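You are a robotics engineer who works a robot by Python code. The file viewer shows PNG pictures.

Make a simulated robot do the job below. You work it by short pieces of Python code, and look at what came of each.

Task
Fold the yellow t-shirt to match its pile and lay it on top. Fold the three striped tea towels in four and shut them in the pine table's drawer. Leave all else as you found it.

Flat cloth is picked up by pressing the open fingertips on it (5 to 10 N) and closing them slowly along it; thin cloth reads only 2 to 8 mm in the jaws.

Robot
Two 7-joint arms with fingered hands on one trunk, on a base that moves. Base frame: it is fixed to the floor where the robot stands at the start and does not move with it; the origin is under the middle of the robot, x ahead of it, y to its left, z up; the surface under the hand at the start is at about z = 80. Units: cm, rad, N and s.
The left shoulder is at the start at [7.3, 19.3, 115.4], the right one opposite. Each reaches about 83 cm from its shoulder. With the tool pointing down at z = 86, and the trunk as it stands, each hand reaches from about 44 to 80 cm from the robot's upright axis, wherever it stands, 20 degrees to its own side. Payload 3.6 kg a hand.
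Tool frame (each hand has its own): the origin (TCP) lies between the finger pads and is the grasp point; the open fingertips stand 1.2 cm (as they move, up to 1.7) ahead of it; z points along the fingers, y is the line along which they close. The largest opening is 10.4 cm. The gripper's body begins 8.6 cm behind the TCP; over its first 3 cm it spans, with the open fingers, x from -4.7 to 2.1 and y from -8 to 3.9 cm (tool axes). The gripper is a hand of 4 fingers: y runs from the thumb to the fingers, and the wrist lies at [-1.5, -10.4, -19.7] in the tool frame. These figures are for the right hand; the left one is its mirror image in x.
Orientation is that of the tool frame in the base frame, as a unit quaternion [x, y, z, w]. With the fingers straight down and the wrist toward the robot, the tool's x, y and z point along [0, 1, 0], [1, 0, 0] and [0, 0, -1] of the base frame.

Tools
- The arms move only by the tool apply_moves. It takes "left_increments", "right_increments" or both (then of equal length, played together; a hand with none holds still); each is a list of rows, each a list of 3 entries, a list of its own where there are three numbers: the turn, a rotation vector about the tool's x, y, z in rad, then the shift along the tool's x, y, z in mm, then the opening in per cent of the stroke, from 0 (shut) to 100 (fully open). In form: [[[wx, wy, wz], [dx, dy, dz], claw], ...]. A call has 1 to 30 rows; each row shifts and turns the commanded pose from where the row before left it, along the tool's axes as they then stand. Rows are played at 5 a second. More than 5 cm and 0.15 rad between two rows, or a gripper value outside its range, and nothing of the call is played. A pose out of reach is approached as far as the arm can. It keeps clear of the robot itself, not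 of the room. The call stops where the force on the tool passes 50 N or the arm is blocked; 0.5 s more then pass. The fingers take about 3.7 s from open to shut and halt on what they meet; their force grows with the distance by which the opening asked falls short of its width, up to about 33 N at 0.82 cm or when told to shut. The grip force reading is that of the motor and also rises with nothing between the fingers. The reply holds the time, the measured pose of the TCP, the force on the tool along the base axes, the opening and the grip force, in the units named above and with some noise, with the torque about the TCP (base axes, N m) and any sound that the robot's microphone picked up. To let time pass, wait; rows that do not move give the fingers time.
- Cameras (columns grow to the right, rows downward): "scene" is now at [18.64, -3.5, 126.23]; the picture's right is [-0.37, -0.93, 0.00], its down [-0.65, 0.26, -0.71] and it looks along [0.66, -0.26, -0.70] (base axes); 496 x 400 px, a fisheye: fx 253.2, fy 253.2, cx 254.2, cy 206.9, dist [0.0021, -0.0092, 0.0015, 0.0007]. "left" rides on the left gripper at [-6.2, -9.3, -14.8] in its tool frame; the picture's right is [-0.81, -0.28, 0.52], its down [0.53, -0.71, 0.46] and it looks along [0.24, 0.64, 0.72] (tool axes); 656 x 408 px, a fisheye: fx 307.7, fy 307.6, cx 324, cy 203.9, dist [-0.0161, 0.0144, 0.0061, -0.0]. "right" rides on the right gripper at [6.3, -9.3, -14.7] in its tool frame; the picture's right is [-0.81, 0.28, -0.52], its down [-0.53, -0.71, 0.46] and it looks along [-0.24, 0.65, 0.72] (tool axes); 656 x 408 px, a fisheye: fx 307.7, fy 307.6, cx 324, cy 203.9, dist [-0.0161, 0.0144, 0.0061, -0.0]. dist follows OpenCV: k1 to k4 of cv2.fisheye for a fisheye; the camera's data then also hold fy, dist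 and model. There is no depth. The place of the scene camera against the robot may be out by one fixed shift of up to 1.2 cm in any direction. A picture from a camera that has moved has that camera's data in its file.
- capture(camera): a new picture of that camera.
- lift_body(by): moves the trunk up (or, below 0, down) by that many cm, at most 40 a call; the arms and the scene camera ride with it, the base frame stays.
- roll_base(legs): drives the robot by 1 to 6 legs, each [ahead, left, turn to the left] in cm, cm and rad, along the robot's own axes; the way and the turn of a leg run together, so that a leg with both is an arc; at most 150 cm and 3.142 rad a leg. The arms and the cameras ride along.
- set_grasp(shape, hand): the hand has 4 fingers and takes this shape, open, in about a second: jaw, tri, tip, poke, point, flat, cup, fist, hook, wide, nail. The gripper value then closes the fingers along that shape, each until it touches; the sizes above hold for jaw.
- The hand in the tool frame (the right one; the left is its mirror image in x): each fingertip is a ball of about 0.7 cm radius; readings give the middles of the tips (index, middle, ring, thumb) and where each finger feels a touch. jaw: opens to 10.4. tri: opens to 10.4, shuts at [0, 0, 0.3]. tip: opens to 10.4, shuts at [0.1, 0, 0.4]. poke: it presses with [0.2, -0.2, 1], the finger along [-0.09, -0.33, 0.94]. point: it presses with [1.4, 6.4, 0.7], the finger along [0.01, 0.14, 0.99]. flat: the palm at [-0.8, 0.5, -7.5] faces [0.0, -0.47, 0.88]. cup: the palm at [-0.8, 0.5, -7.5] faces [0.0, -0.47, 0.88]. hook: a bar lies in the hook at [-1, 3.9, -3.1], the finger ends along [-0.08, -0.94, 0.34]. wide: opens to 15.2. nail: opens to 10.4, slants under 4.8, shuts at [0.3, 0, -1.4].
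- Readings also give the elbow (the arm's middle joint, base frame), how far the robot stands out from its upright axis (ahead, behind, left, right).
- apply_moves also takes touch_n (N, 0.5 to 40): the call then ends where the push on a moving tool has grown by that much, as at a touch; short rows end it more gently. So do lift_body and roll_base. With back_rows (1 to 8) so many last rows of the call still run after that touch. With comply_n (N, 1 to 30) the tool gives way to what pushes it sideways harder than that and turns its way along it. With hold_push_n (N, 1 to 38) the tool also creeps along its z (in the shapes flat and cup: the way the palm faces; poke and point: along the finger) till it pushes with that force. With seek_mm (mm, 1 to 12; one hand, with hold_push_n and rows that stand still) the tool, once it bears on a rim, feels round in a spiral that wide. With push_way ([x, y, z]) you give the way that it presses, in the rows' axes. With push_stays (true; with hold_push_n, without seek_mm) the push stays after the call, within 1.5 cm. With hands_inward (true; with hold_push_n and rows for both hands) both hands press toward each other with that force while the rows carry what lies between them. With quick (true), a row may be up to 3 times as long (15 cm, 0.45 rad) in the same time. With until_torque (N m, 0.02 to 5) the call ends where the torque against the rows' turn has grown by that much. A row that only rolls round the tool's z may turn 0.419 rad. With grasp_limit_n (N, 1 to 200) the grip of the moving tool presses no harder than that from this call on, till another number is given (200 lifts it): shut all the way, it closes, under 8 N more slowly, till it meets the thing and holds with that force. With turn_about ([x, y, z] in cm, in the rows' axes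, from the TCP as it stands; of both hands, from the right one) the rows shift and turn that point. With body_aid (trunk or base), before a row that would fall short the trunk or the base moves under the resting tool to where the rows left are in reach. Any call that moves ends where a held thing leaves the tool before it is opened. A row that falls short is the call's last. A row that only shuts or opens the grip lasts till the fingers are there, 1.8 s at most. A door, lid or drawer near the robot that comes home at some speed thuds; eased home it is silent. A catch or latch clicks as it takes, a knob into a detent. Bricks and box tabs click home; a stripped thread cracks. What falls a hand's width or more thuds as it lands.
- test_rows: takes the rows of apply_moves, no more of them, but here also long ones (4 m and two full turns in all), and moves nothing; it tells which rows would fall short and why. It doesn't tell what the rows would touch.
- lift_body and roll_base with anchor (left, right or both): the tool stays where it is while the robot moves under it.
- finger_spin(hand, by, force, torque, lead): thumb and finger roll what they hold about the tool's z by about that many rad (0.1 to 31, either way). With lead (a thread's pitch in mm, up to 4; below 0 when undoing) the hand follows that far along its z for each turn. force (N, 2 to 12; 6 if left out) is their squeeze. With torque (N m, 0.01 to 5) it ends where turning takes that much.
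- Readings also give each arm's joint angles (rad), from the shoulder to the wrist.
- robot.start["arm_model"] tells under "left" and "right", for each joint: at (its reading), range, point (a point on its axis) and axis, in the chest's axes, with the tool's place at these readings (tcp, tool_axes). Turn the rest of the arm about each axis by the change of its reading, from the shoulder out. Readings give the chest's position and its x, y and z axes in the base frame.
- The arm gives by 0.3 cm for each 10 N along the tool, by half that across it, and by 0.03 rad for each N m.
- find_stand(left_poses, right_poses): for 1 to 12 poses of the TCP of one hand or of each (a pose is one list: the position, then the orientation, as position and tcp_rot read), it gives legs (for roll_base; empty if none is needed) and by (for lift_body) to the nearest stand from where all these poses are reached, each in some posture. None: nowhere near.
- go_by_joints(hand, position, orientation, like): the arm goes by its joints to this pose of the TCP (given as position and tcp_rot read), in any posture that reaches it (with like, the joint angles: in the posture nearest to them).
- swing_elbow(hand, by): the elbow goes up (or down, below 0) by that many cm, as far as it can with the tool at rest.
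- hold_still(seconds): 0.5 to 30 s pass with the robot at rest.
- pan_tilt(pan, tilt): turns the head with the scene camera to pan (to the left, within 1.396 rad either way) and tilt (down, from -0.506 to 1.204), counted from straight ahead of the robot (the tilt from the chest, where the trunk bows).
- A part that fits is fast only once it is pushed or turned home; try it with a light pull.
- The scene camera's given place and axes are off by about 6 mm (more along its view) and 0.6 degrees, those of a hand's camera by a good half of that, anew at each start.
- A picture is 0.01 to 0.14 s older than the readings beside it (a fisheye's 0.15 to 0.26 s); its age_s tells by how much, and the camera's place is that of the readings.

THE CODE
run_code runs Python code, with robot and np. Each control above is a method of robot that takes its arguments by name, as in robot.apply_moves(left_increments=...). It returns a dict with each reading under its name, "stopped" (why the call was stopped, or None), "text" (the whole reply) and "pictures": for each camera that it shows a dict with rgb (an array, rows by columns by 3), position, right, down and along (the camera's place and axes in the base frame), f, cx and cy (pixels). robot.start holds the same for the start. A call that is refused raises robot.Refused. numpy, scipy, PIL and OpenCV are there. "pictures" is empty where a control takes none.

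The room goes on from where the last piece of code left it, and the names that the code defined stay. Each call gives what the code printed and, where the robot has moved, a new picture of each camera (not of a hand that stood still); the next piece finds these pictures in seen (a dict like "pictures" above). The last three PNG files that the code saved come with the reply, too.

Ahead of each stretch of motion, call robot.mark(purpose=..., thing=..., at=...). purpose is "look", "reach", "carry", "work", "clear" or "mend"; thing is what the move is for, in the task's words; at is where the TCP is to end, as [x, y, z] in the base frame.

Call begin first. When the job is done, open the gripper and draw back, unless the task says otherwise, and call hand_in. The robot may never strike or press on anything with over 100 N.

Request:
begin()

```text
The code runs in /workdir/runs/start0.
time_s: 0.0
left_position: [53.77, 6.15, 92.69]
left_tcp_rot: [0.707, 0.707, 0.0, 0.0]
left_contact_force: [0.0, 0.0, 0.0]
left_ft_torque: [0.0, 0.0, 0.0]
left_gripper_width: 10.37
left_finger_force: 0.1
left_shape: jaw
left_fingertips: [[-0.58, 5.75, 0.28], [1.14, 5.88, 0.44], [2.79, 6.0, -0.02], [0.0, -5.92, 0.2]]
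left_joint angles: [1.552, 0.518, -1.033, 1.976, 0.607, -1.707, 1.094]
left_elbow: [32.5, 32.6, 102.3]
right_position: [38.97, -41.57, 99.35]
right_tcp_rot: [0.706, 0.708, -0.001, 0.0]
right_contact_force: [0.0, 0.0, 0.0]
right_ft_torque: [0.0, 0.0, 0.0]
right_gripper_width: 10.37
right_finger_force: 0.0
right_shape: jaw
right_fingertips: [[0.58, 5.8, 0.28], [-1.07, 5.9, 0.38], [-2.78, 5.98, -0.01], [0.01, -5.9, 0.28]]
right_joint angles: [0.572, 2.494, -0.686, 2.215, -0.45, 0.096, 2.683]
right_elbow: [8.1, -39.6, 139.2]
trunk travel left (down, up): [-38.7, 14.9]
robot x, y, heading: [-0.14, 0.03, -0.002]
stands out: [61.0, 26.0, 40.0, 51.0]
chest position: [5.56, -0.0, 116.35]
chest axes: [[0.8727, 0.0, -0.4883], [0.0, 1.0, 0.0], [0.4883, 0.0, 0.8727]]
head pan, tilt: [-0.379, 0.777]
at 0 s; pictures: scene, right, left
```

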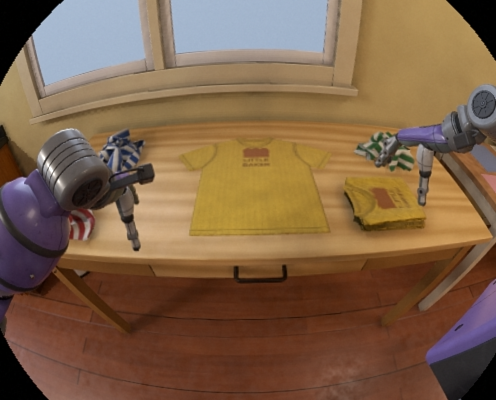

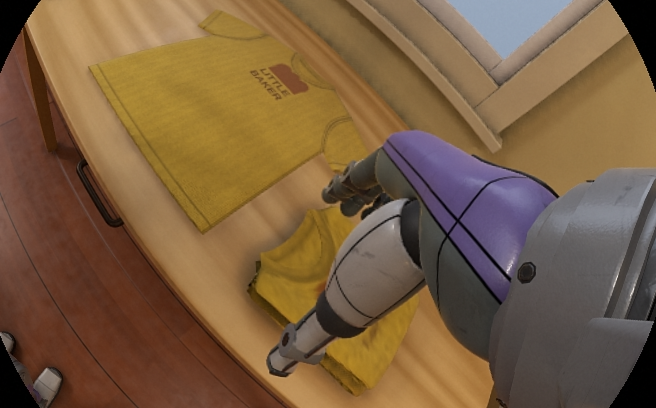

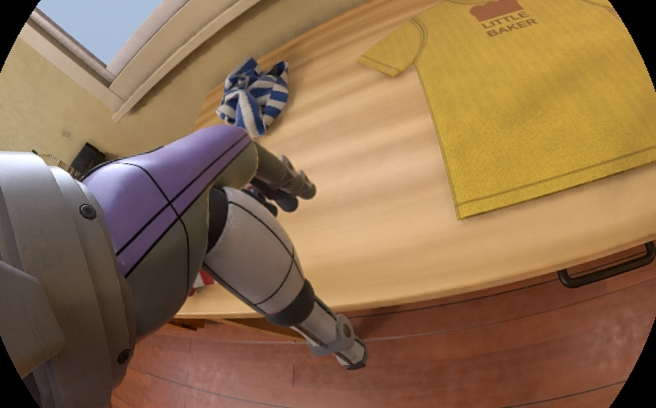

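```python
import numpy as np, cv2, os
from PIL import Image
from scipy.spatial.transform import Rotation as Rot
print(robot.start.keys())
for k,v in robot.start['pictures'].items():
    print(k,{a:(b if a!='rgb' else b.shape) for a,b in v.items()})
print(robot.start['arm_model'])
print(os.listdir('.'))
print([m for m in dir(robot) if not m.startswith('_')])
```

```text
dict_keys(['stopped', 'text', 'time_s', 'left_position', 'left_tcp_rot', 'left_contact_force', 'left_ft_torque', 'left_gripper_width', 'left_finger_force', 'left_shape', 'left_fingertips', 'left_joint angles', 'left_elbow', 'right_position', 'right_tcp_rot', 'right_contact_force', 'right_ft_torque', 'right_gripper_width', 'right_finger_force', 'right_shape', 'right_fingertips', 'right_joint angles', 'right_elbow', 'trunk travel left (down, up)', 'robot x, y, heading', 'stands out', 'chest position', 'chest axes', 'head pan, tilt', 'pictures', 'arm_model'])
scene {'position': array([ 18.64,  -3.5 , 126.23]), 'right': array([-0.3703, -0.9289,  0.    ]), 'down': array([-0.6511,  0.2595, -0.7132]), 'along': array([ 0.6625, -0.2641, -0.701 ]), 'f': 253.2, 'cx': 254.2, 'cy': 206.9, 'fy': 253.2, 'dist': array([ 0.0021, -0.0092,  0.0015,  0.0007]), 'model': 'fisheye', 'age_s': 0.229, 'rgb': (400, 496, 3)}
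right {'position': array([ 29.79, -35.39, 113.95]), 'right': array([ 0.2779, -0.8079,  0.5196]), 'down': array([-0.7126, -0.5362, -0.4525]), 'along': array([ 0.6442, -0.2445, -0.7247]), 'f': 307.7, 'cx': 324.0, 'cy': 203.9, 'fy': 307.6, 'dist': array([-0.0161,  0.0144,  0.0061, -0.    ]), 'model': 'fisheye', 'age_s': 0.23, 'rgb': (408, 656, 3)}
left {'position': array([ 4.4540e+01, -1.0000e-01,  1.0756e+02]), 'right': array([-0.2756, -0.8114, -0.5154]), 'down': array([-0.7134,  0.532 , -0.4562]), 'along': array([ 0.6443,  0.2419, -0.7254]), 'f': 307.7, 'cx': 324.0, 'cy': 203.9, 'fy': 307.6, 'dist': array([-0.0161,  0.0144,  0.0061, -0.    ]), 'model': 'fisheye', 'age_s': 0.237, 'rgb': (408, 656, 3)}
{'left': {'at': [1.55125, 0.51854, -1.03254, 1.97519, 0.60755, -1.70641, 1.09467], 'range': [[-1.15192, 2.96706], [-0.40143, 2.56563], [-2.56563, 2.56563], [0.03491, 2.51327], [-2.86234, 2.86234], [-2.00713, 2.00713], [-3.00197, 3.00197]], 'point': [[2.0, 12.46, 0.0], [2.0, 19.26, 0.0], [10.13, 23.9, -0.16], [30.36, 32.55, 0.94], [33.73, 24.91, 5.8], [34.88, 7.66, 15.01], [39.92, 7.66, 12.79]], 'axis': [[0.0, -1.0, 0.0], [0.0196, 0.0, 0.9998], [-0.8683, -0.4957, 0.017], [0.2372, -0.4452, -0.8635], [-0.0588, 0.8806, -0.4702], [-0.3587, -0.4582, -0.8133], [-0.9151, 0.0007, 0.4033]], 'slides': [False, False, False, False, False, False, False], 'tcp': [53.63, 6.15, 2.9], 'tool_axes': [[0.0007, 1.0, -0.0001], [0.8728, -0.0006, 0.4881], [0.4881, -0.0004, -0.8728]]}, 'right': {'at': [0.57282, 2.49408, -0.68591, 2.2143, -0.45082, 0.09599, 2.68309], 'range': [[-1.15192, 2.96706], [-0.40143, 2.56563], [-2.56563, 2.56563], [0.03491, 2.51327], [-2.86234, 2.86234], [-2.00713, 2.00713], [-3.00197, 3.00197]], 'point': [[2.0, -12.46, 0.0], [2.0, -19.26, 0.0], [-2.05, -24.91, 6.27], [-8.99, -39.55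, 21.2], [0.21, -42.23, 19.95], [18.73, -43.06, 13.62], [23.76, -43.06, 11.4]], 'axis': [[0.0, -1.0, 0.0], [-0.8404, 0.0, -0.542], [-0.4323, -0.6031, 0.6703], [0.2794, 0.6172, 0.7355], [0.9453, -0.0423, -0.3235], [0.178, 0.8979, 0.4027], [0.9147, -0.0001, -0.4042]], 'slides': [False, False, False, False, False, False, False], 'tcp': [37.46, -41.57, 1.48], 'tool_axes': [[-0.001, 1.0, -0.0025], [0.8732, 0.0021, 0.4873], [0.4873, -0.0017, -0.8732]]}}
['now.json', '.link', '.new', '.mark', '.shown', 'printed.txt', 'pics']
['Refused', 'start']
at 0 s; pictures: none, as the robot has not moved
```

```python
def proj(cam,P):
    P=np.asarray(P,float); d=P-cam['position']
    x=d@cam['right']; y=d@cam['down']; z=d@cam['along']
    r=np.hypot(x,y); th=np.arctan2(r,z); k=cam['dist']
    td=th*(1+k[0]*th**2+k[1]*th**4+k[2]*th**6+k[3]*th**8)
    s=td/np.maximum(r,1e-9)
    return np.stack([cam['cx']+cam['f']*x*s, cam['cy']+cam['fy']*y*s],-1)
def ray(cam,uv):
    uv=np.asarray(uv,float)
    x=(uv[...,0]-cam['cx'])/cam['f']; y=(uv[...,1]-cam['cy'])/cam['fy']
    td=np.hypot(x,y); th=td.copy(); k=cam['dist']
    for i in range(20):
        th=td/(1+k[0]*th**2+k[1]*th**4+k[2]*th**6+k[3]*th**8)
    s=np.sin(th)/np.maximum(td,1e-9)
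    return (x*s)[...,None]*cam['right']+(y*s)[...,None]*cam['down']+np.cos(th)[...,None]*cam['along']
def unp(cam,uv,z=80.):
    d=ray(cam,uv); t=(z-cam['position'][2])/d[...,2]
    return cam['position']+d*t[...,None]
def tri(obs):
    A=np.zeros((3,3));b=np.zeros(3)
    for cam,uv in obs:
        d=ray(cam,np.array(uv,float)); M=np.eye(3)-np.outer(d,d); A+=M; b+=M@cam['position']
    p=np.linalg.solve(A,b)
    return p,[np.round(proj(c,p)-np.array(u),1) for c,u in obs]
def big(cam,name,s=3,box=None):
    im=cam['rgb']
    if box is None: box=(0,0,im.shape[1],im.shape[0])
    x0,y0,x1,y1=box
    im=cv2.resize(im[y0:y1,x0:x1],None,fx=s,fy=s,interpolation=cv2.INTER_CUBIC)
    im=im.copy()
    step=50 if (x1-x0)>250 else 20
    for x in range((x0+step-1)//step*step,x1,step):
        X=int((x-x0+0.5)*s); cv2.line(im,(X,0),(X,8),(255,255,255),1); cv2.putText(im,str(x),(X-12,22),0,0.4,(255,255,255),1)
    for y in range((y0+step-1)//step*step,y1,step):
        Y=int((y-y0+0.5)*s); cv2.line(im,(0,Y),(8,Y),(255,255,255),1); cv2.putText(im,str(y),(10,Y+4),0,0.4,(255,255,255),1)
    Image.fromarray(im).save(name)
S0=robot.start['pictures']
big(S0['scene'],'a.png',3)
big(S0['right'],'b.png',2)
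big(S0['left'],'c.png',2)
```

```text
at 0 s; pictures: a.png, b.png, c.png
```

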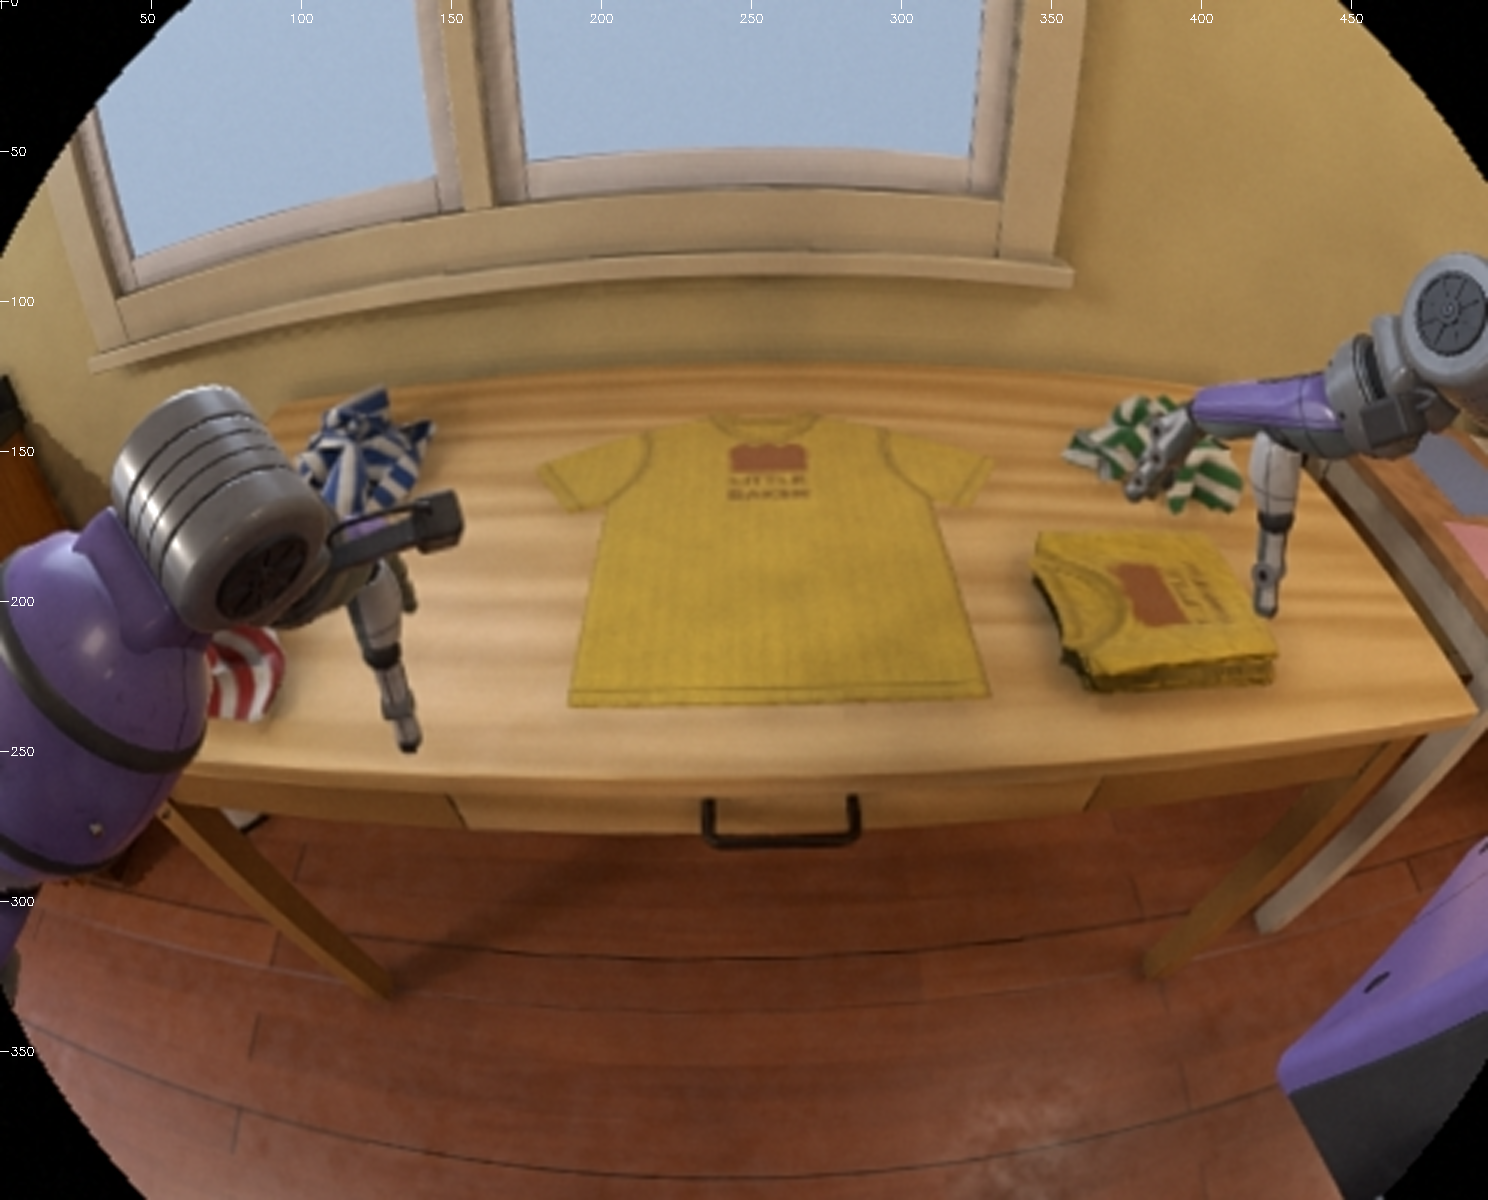

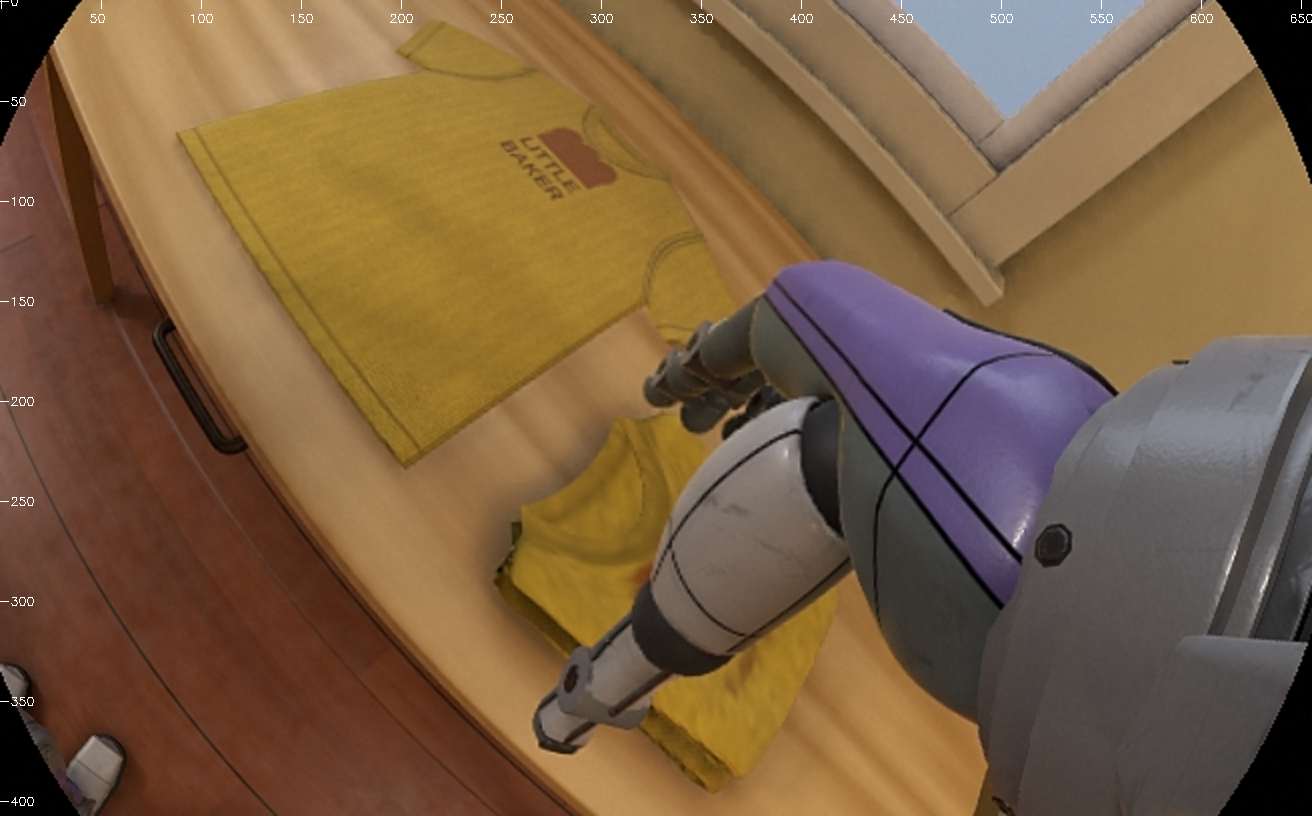

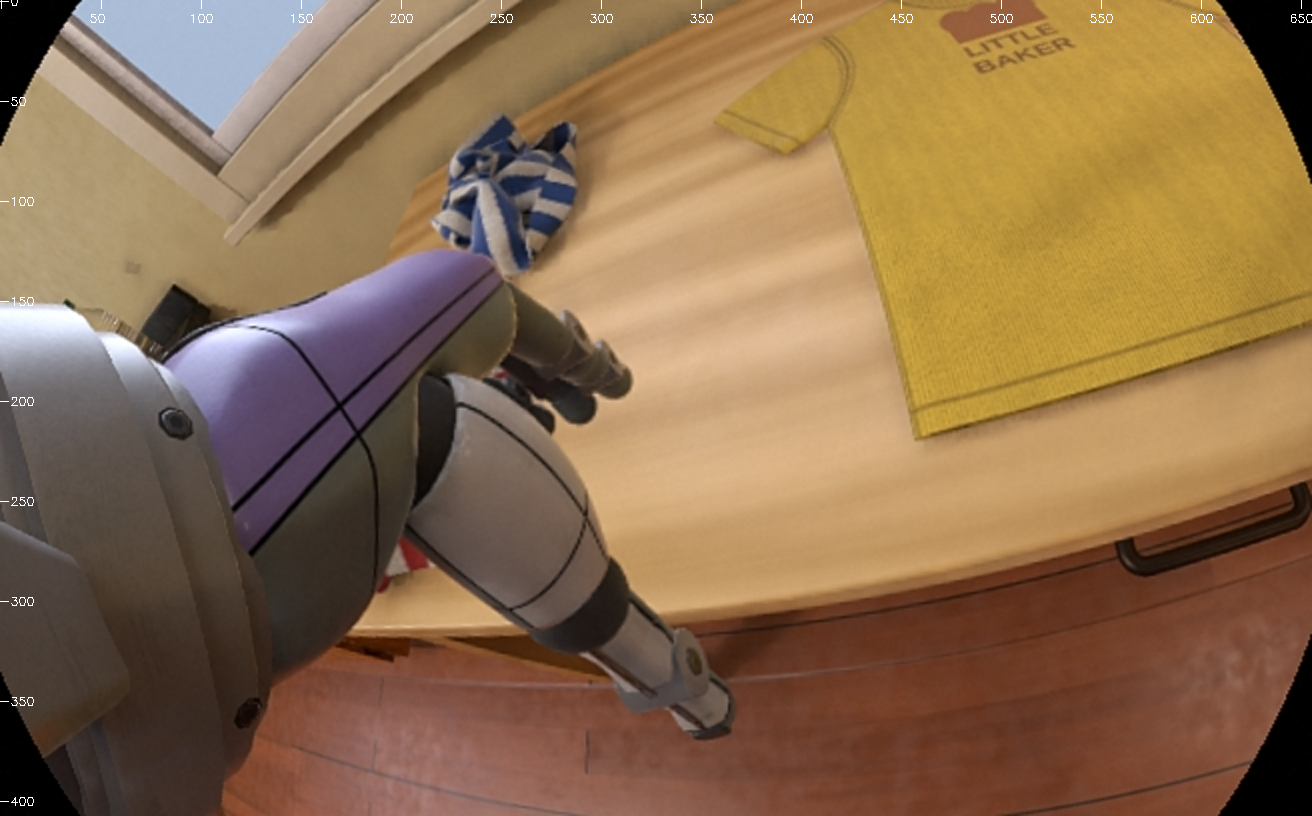

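```python
sc,rc,lc=S0['scene'],S0['right'],S0['left']
def u3(x,y,s=3): return ((x+0.5)/s-0.5,(y+0.5)/s-0.5)
def u2(x,y): return u3(x,y,2)
print('hemL',tri([(sc,u3(568,706)),(rc,u2(176,133)),(lc,u2(917,439))]))
print('hemR',tri([(sc,u3(991,696)),(rc,u2(406,467))]))
print('sleeveL tip',tri([(sc,u3(537,467)),(rc,u2(438,20)),(lc,u2(714,120))]))
print('sleeveL low',tri([(sc,u3(571,512)),(rc,u2(397,51)),(lc,u2(788,155))]))
print('handleL',tri([(sc,u3(711,840)),(rc,u2(158,335)),(lc,u2(1138,568))]))
print('handleR',tri([(sc,u3(853,838)),(rc,u2(224,448)),(lc,u2(1303,520))]))
print('pile top near right',tri([(sc,u3(1277,655)),(rc,u2(738,778))]))
print('pile top near left',tri([(sc,u3(1100,675)),(rc,u2(512,580))]))
print('pile collar',tri([(sc,u3(1040,533)),(rc,u2(657,415))]))
for n,p in dict(tFR=(1478,712),tF1=(780,779),tF2=(200,762),tB1=(780,362),tBL=(280,404),tBR=(1200,388),tR=(1310,470)).items(): print(n,unp(sc,u3(*p)).round(1))
```

```text
hemL (array([57.46090842, -2.99479391, 80.59621747]), [array([1.6, 3.6]), array([ 3.2, -5.4]), array([-0.4,  0.9])])
hemR (array([ 45.69744388, -33.93136474,  81.35127728]), [array([1.8, 2.9]), array([ 2.3, -6.5])])
sleeveL tip (array([92.82159794, -6.02269683, 80.43276376]), [array([1.1, 3.3]), array([ 2.6, -3.4]), array([-1.4, -0.3])])
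sleeveL low (array([81.74952984, -8.07360261, 80.92214947]), [array([1.2, 3.7]), array([ 2.6, -3.7]), array([-1.6, -1.1])])
handleL (array([ 47.30527468, -10.95799786,  71.57979661]), [array([2.3, 3.3]), array([ 1.9, -5.6]), array([-0.6, -0.3])])
handleR (array([ 43.25180686, -21.43894537,  71.61114725]), [array([1.3, 3.2]), array([ 1.6, -5. ]), array([ 0.7, -1.8])])
pile top near right (array([ 35.6524454 , -56.15316656,  87.42600229]), [array([1.5, 0.8]), array([-0.6, -4. ])])
pile top near left (array([ 42.0359217 , -41.71510266,  84.17973481]), [array([2.4, 2.9]), array([ 1.9, -8.3])])
pile collar (array([ 56.52854939, -45.77906399,  85.71406667]), [array([1.8, 4.5]), array([ 4.6, -8.8])])
tFR [ 20.4 -88.1  80. ]
tF1 [ 46.8 -16.   80. ]
tF2 [64.3 31.9 80. ]
tB1 [110.2 -42.5  80. ]
tBL [137.6  32.9  80. ]
tBR [  86.1 -105.9   80. ]
tR [  62.1 -105.7   80. ]
at 0 s; pictures: none, as the robot has not moved
```

```python
import time,datetime
TH=-0.36
def setframe(th,o):
    global TH,TO,TU,TV
    TH=th; TO=np.array([o[0],o[1],0.]); TU=np.array([np.cos(th),np.sin(th),0]); TV=np.array([-np.sin(th),np.cos(th),0])
setframe(-0.355,(0,0))
def T2B(u,v,z): return TO+np.multiply.outer(u,TU)+np.multiply.outer(v,TV)+np.multiply.outer(z,np.array([0,0,1.]))
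def B2T(P):
    P=np.asarray(P,float); return np.stack([(P-TO)@TU,(P-TO)@TV,P[...,2]],-1)
def top(cam,name=None,z=80.,ur=(35,125),vr=(-85,85),s=8,grid=10,ret=False):
    us=ur[1]-(np.arange(int((ur[1]-ur[0])*s))+.5)/s; vs=vr[1]-(np.arange(int((vr[1]-vr[0])*s))+.5)/s
    U,V=np.meshgrid(us,vs,indexing='ij')
    P=T2B(U,V,np.full(U.shape,z)); uv=proj(cam,P).astype(np.float32)
    im=cv2.remap(cam['rgb'],uv[...,0],uv[...,1],cv2.INTER_CUBIC)
    if grid:
        ov=im.copy()
        for u in range(int(np.ceil(ur[0]/grid)*grid),int(ur[1])+1,grid):
            Y=int((ur[1]-u)*s); cv2.line(ov,(0,Y),(im.shape[1],Y),(0,255,255),1); cv2.putText(im,str(u),(2,Y-2),0,0.45,(255,255,255),1);cv2.putText(ov,str(u),(2,Y-2),0,0.45,(255,255,255),1)
        for v in range(int(np.ceil(vr[0]/grid)*grid),int(vr[1])+1,grid):
            X=int((vr[1]-v)*s); cv2.line(ov,(X,0),(X,im.shape[0]),(0,255,255),1); cv2.putText(im,str(v),(X+2,12),0,0.45,(255,255,255),1);cv2.putText(ov,str(v),(X+2,12),0,0.45,(255,255,255),1)
        im=cv2.addWeighted(im,0.72,ov,0.28,0)
    if name: Image.fromarray(im).save(name)
    if ret: return im
top(sc,'a.png'); top(rc,'b.png'); top(lc,'c.png')
```

```text
at 0 s; pictures: a.png, b.png, c.png
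```

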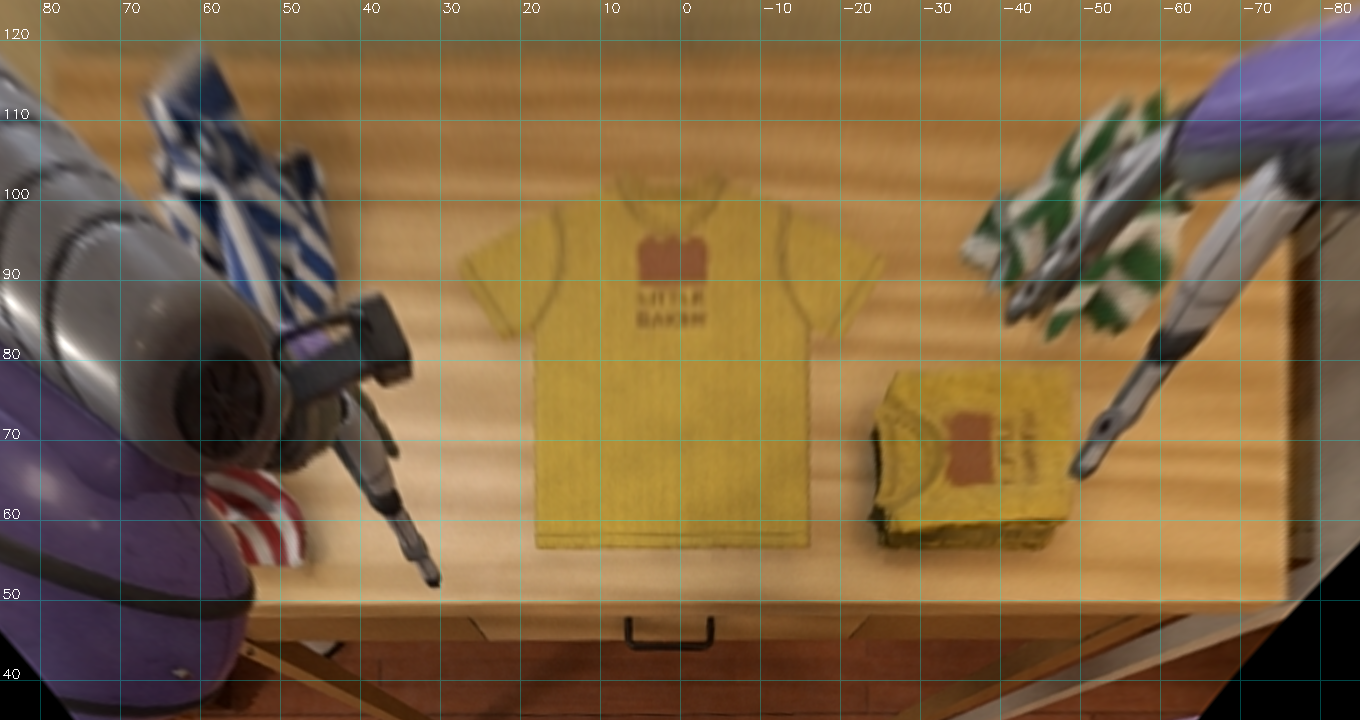

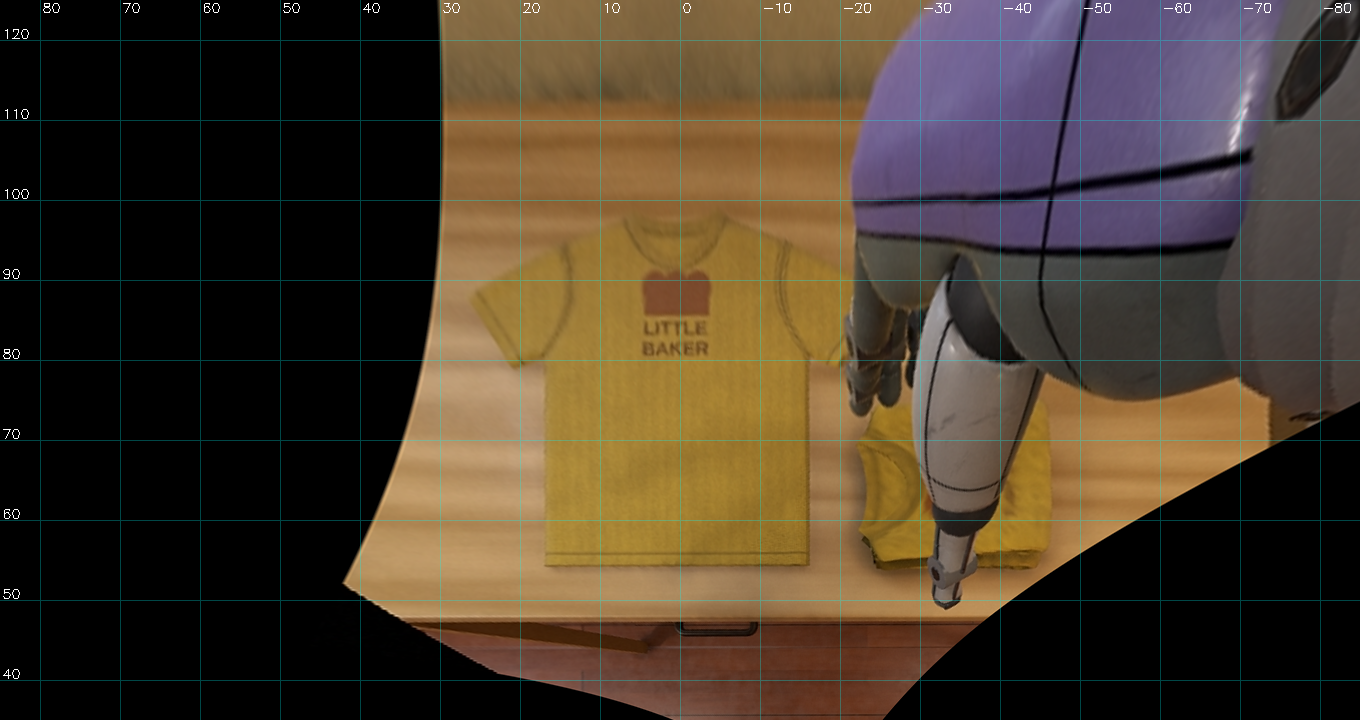

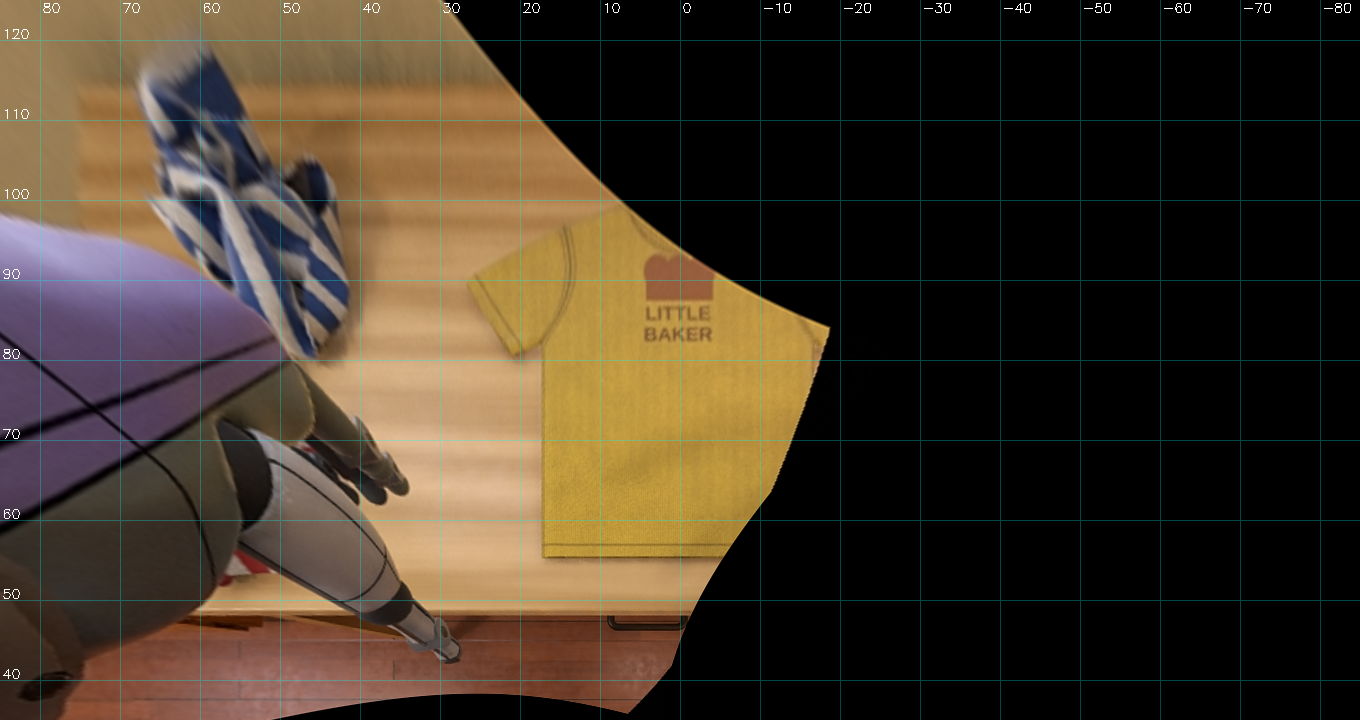

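```python
from scipy.optimize import least_squares
AM=robot.start['arm_model']
def rodr(a,t):
    K=np.array([[0,-a[2],a[1]],[a[2],0,-a[0]],[-a[1],a[0],0]]); return np.eye(3)+np.sin(t)*K+(1-np.cos(t))*K@K
ARM={}
for h in ('left','right'):
    m=AM[h]; ax=np.array(m['axis']); ax/=np.linalg.norm(ax,axis=1)[:,None]
    ARM[h]=dict(at=np.array(m['at']),rng=np.array(m['range']),pt=np.array(m['point']),ax=ax,tcp=np.array(m['tcp']),R=Rot.from_matrix(np.array(m['tool_axes']).T).as_matrix())
def fk(h,q,full=False):
    a=ARM[h]; R=np.eye(3); t=np.zeros(3); pts=[];axs=[]
    for i in range(7):
        p=R@a['pt'][i]+t; w=R@a['ax'][i]; pts.append(p); axs.append(w)
        Ri=rodr(w,q[i]-a['at'][i]); R=Ri@R; t=Ri@(t-p)+p
    p=R@a['tcp']+t; Rt=R@a['R']
    return (p,Rt,np.array(pts),np.array(axs)) if full else (p,Rt)
st=robot.start
C=np.array(st['chest axes']).T; cp=np.array(st['chest position'])
for h in ('left','right'):
    p,R,pts,axs=fk(h,np.array(st[h+'_joint angles']),True)
    print(h,(C@p+cp).round(2),Rot.from_matrix(C@R).as_quat().round(3)); print((pts@C.T+cp).round(1))
print('feet',unp(rc,u2(100,770),8.),unp(rc,u2(10,680),8.))
big(sc,'a.png',8,(330,120,470,250)); big(rc,'b.png',6,(230,180,440,408)); big(sc,'c.png',8,(50,115,190,265))
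```

```text
left [53.77  6.12 92.73] [0.708 0.706 0.    0.   ]
[[  7.3  12.5 115.4]
 [  7.3  19.3 115.4]
 [ 14.3  23.9 111.3]
 [ 32.5  32.5 102.4]
 [ 37.8  24.9 105. ]
 [ 43.3   7.6 112.4]
 [ 46.6   7.6 108. ]]
right [ 38.94 -41.54  99.31] [ 0.706  0.708 -0.001 -0.001]
[[  7.3 -12.5 115.4]
 [  7.3 -19.3 115.4]
 [  6.8 -24.9 122.8]
 [  8.1 -39.6 139.2]
 [ 15.5 -42.2 133.6]
 [ 28.6 -43.  119.1]
 [ 31.9 -43.  114.7]]
feet [  4.31489159 -11.90663867   8.        ] [7.10132239 7.77763823 8.        ]
at 0 s; pictures: a.png, b.png, c.png
```

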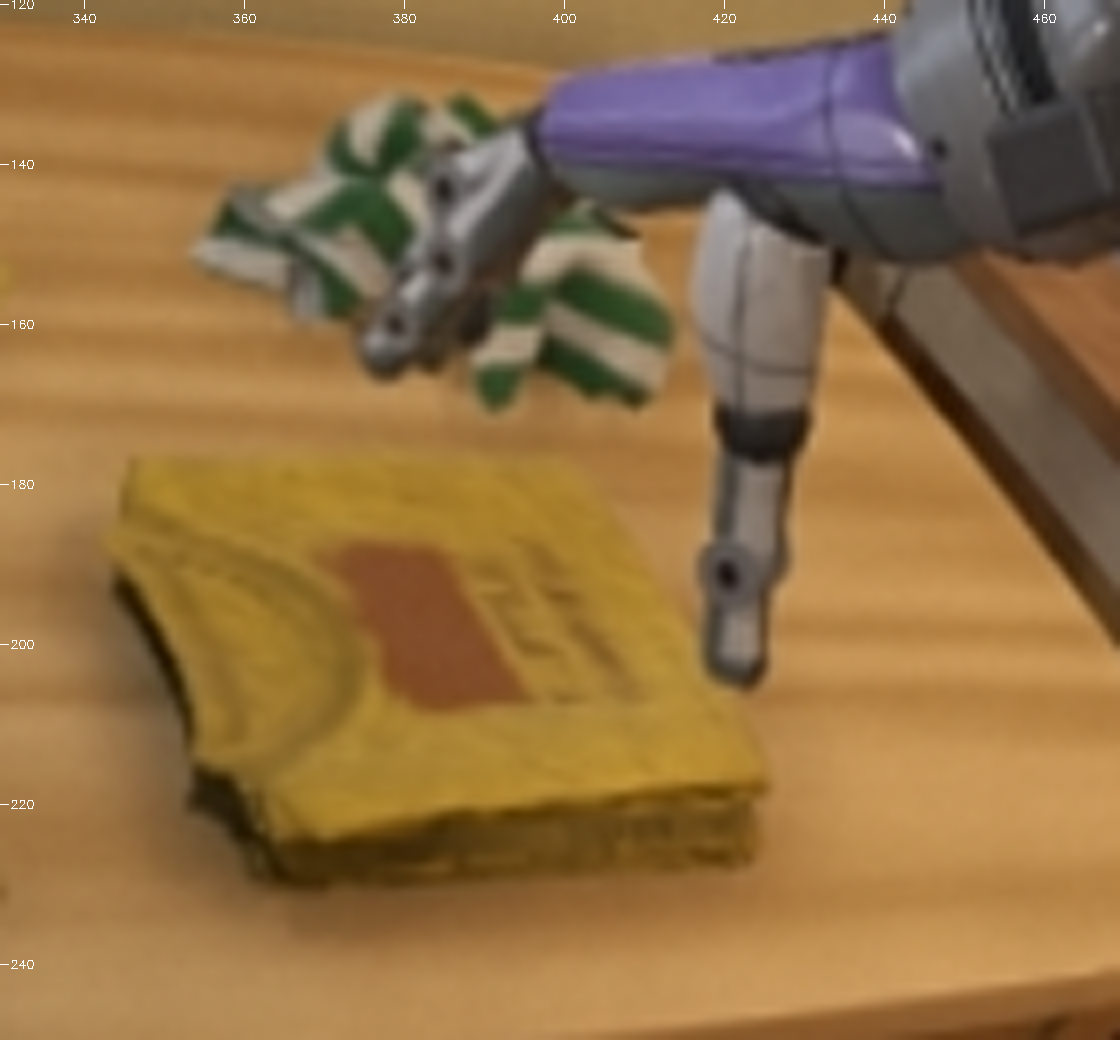

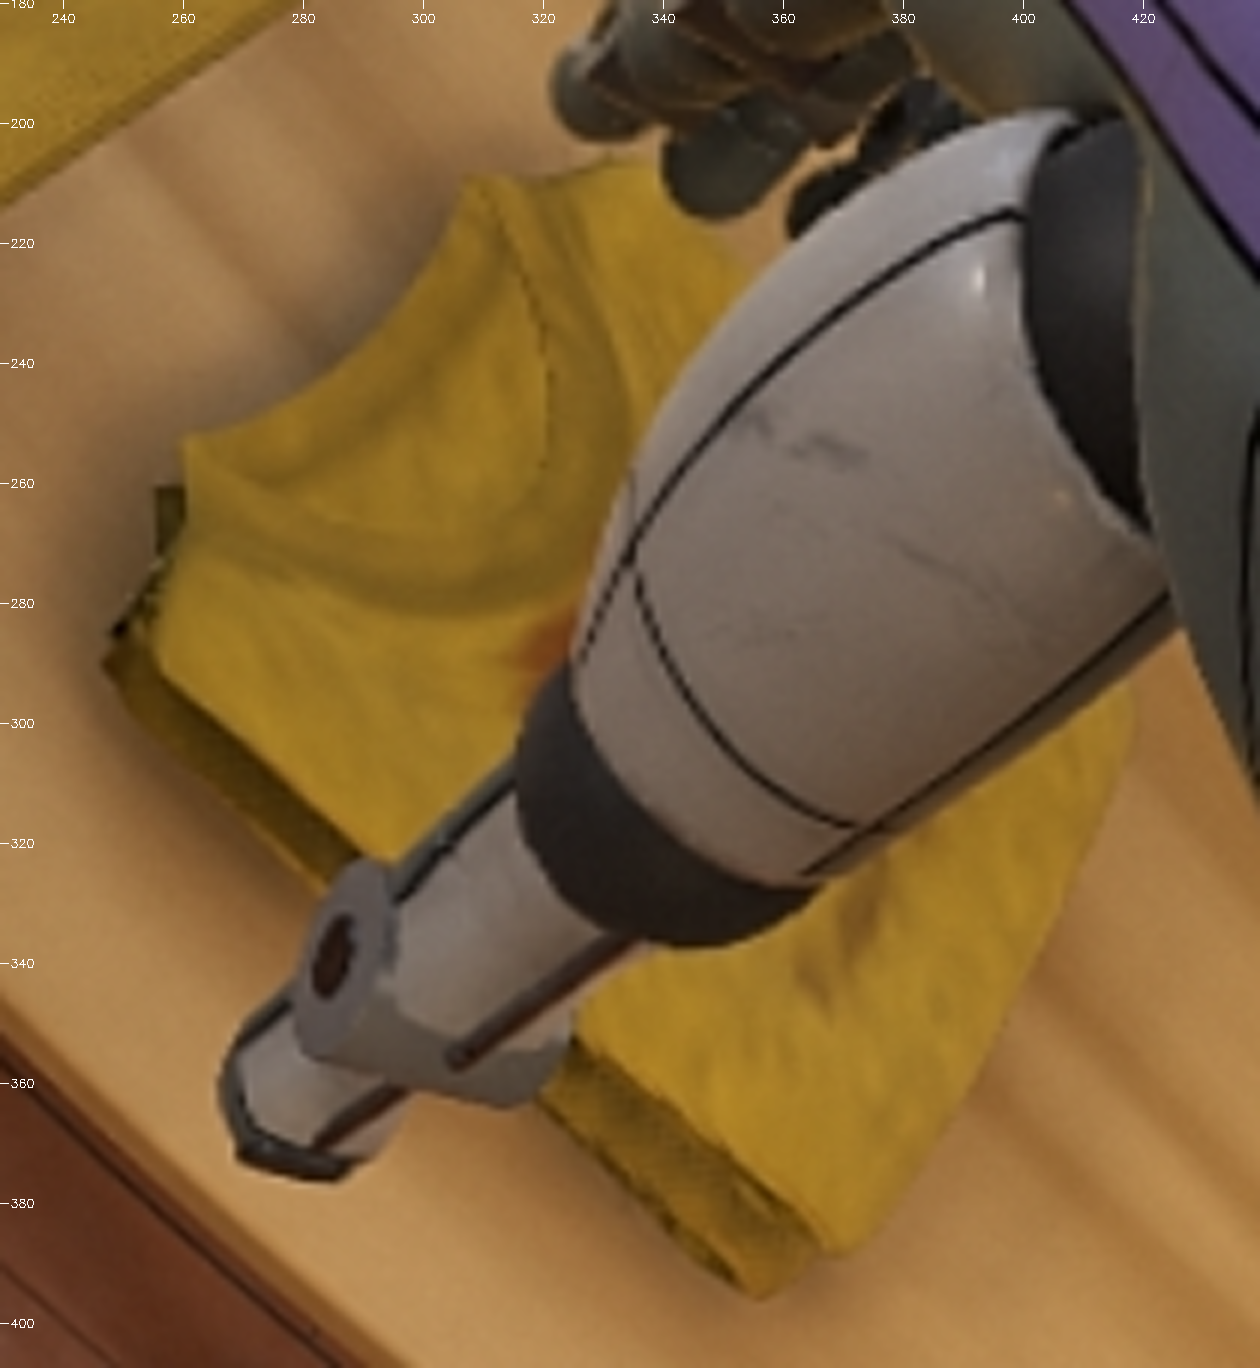

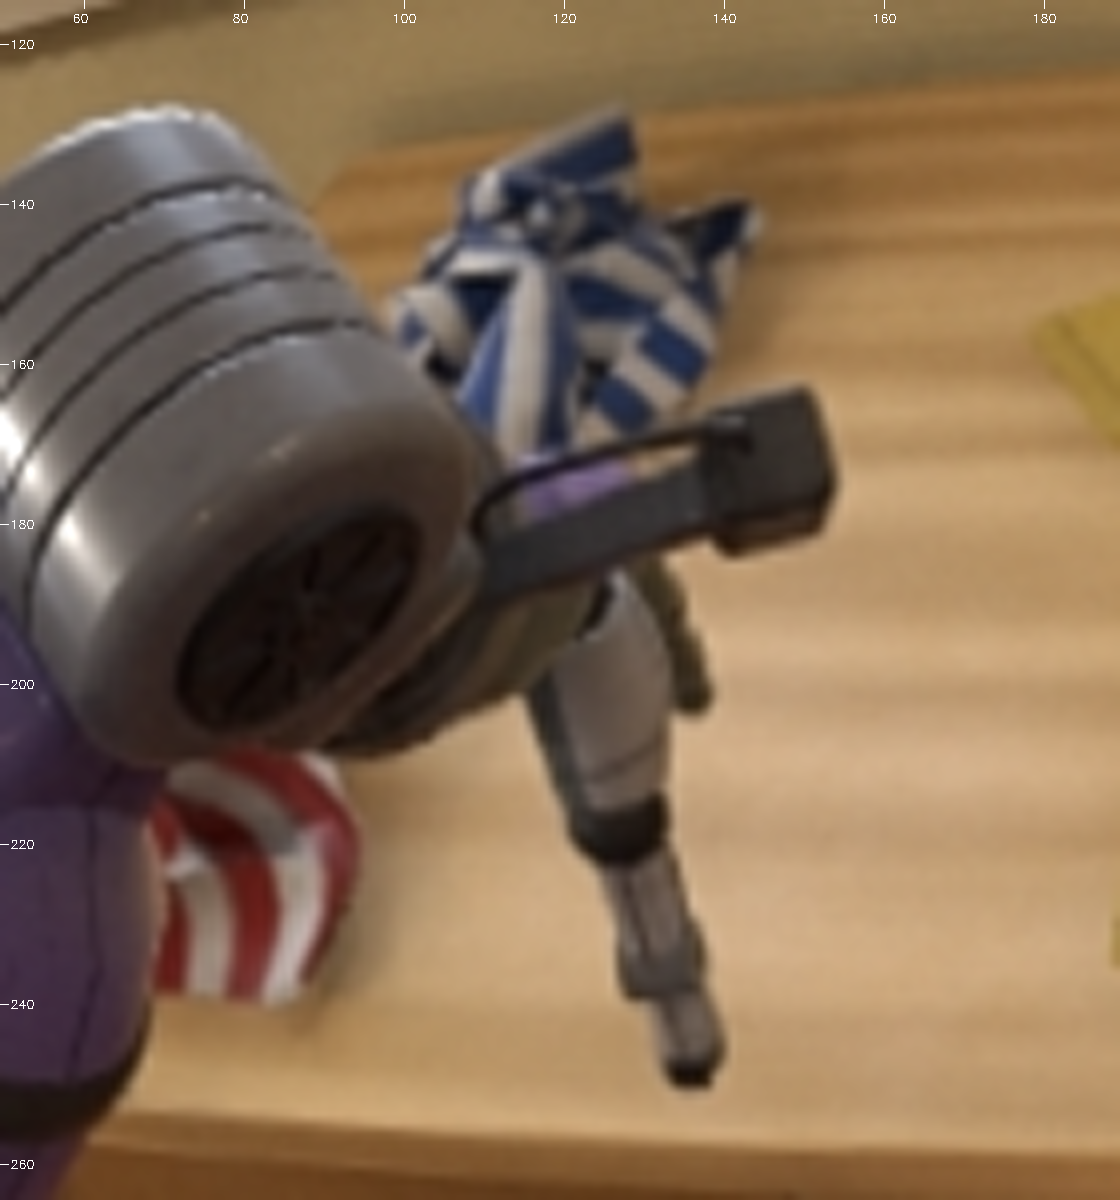

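```python
CAL={'scene':np.zeros(6),'left':np.zeros(6),'right':np.zeros(6)}
def cal(cam,name,c=None):
    c=CAL[name] if c is None else c
    M=np.stack([cam['right'],cam['down'],cam['along']],1); M=Rot.from_matrix(M).as_matrix()
    M2=M@Rot.from_rotvec(c[:3]).as_matrix()
    d=dict(cam); d['position']=cam['position']+M@c[3:]; d['right'],d['down'],d['along']=M2.T
    return d
def tipsB(r,h):
    R=Rot.from_quat(r[h+'_tcp_rot']).as_matrix(); return np.array(r[h+'_position'])+np.array(r[h+'_fingertips'])@R.T
tl,tr=tipsB(st,'left'),tipsB(st,'right')
for n,c,t in (('sc L',sc,tl),('sc R',sc,tr),('lc',lc,tl),('rc',rc,tr)): print(n,proj(c,t).round(1).tolist())
big(sc,'a.png',7,(170,125,345,295)); big(lc,'b.png',5,(250,0,520,380-140)); big(rc,'c.png',5,(70,0,360,240))
```

```text
sc L [[139.5, 206.2], [132.1, 208.5], [124.1, 208.6], [140.1, 250.4]]
sc R [[379.4, 170.2], [384.2, 168.9], [389.7, 165.7], [421.3, 207.4]]
lc [[311.1, 193.3], [293.2, 205.7], [272.1, 213.5], [358.3, 354.6]]
rc [[337.2, 190.6], [354.9, 202.7], [376.1, 211.9], [288.6, 354.0]]
at 0 s; pictures: a.png, b.png, c.png
```

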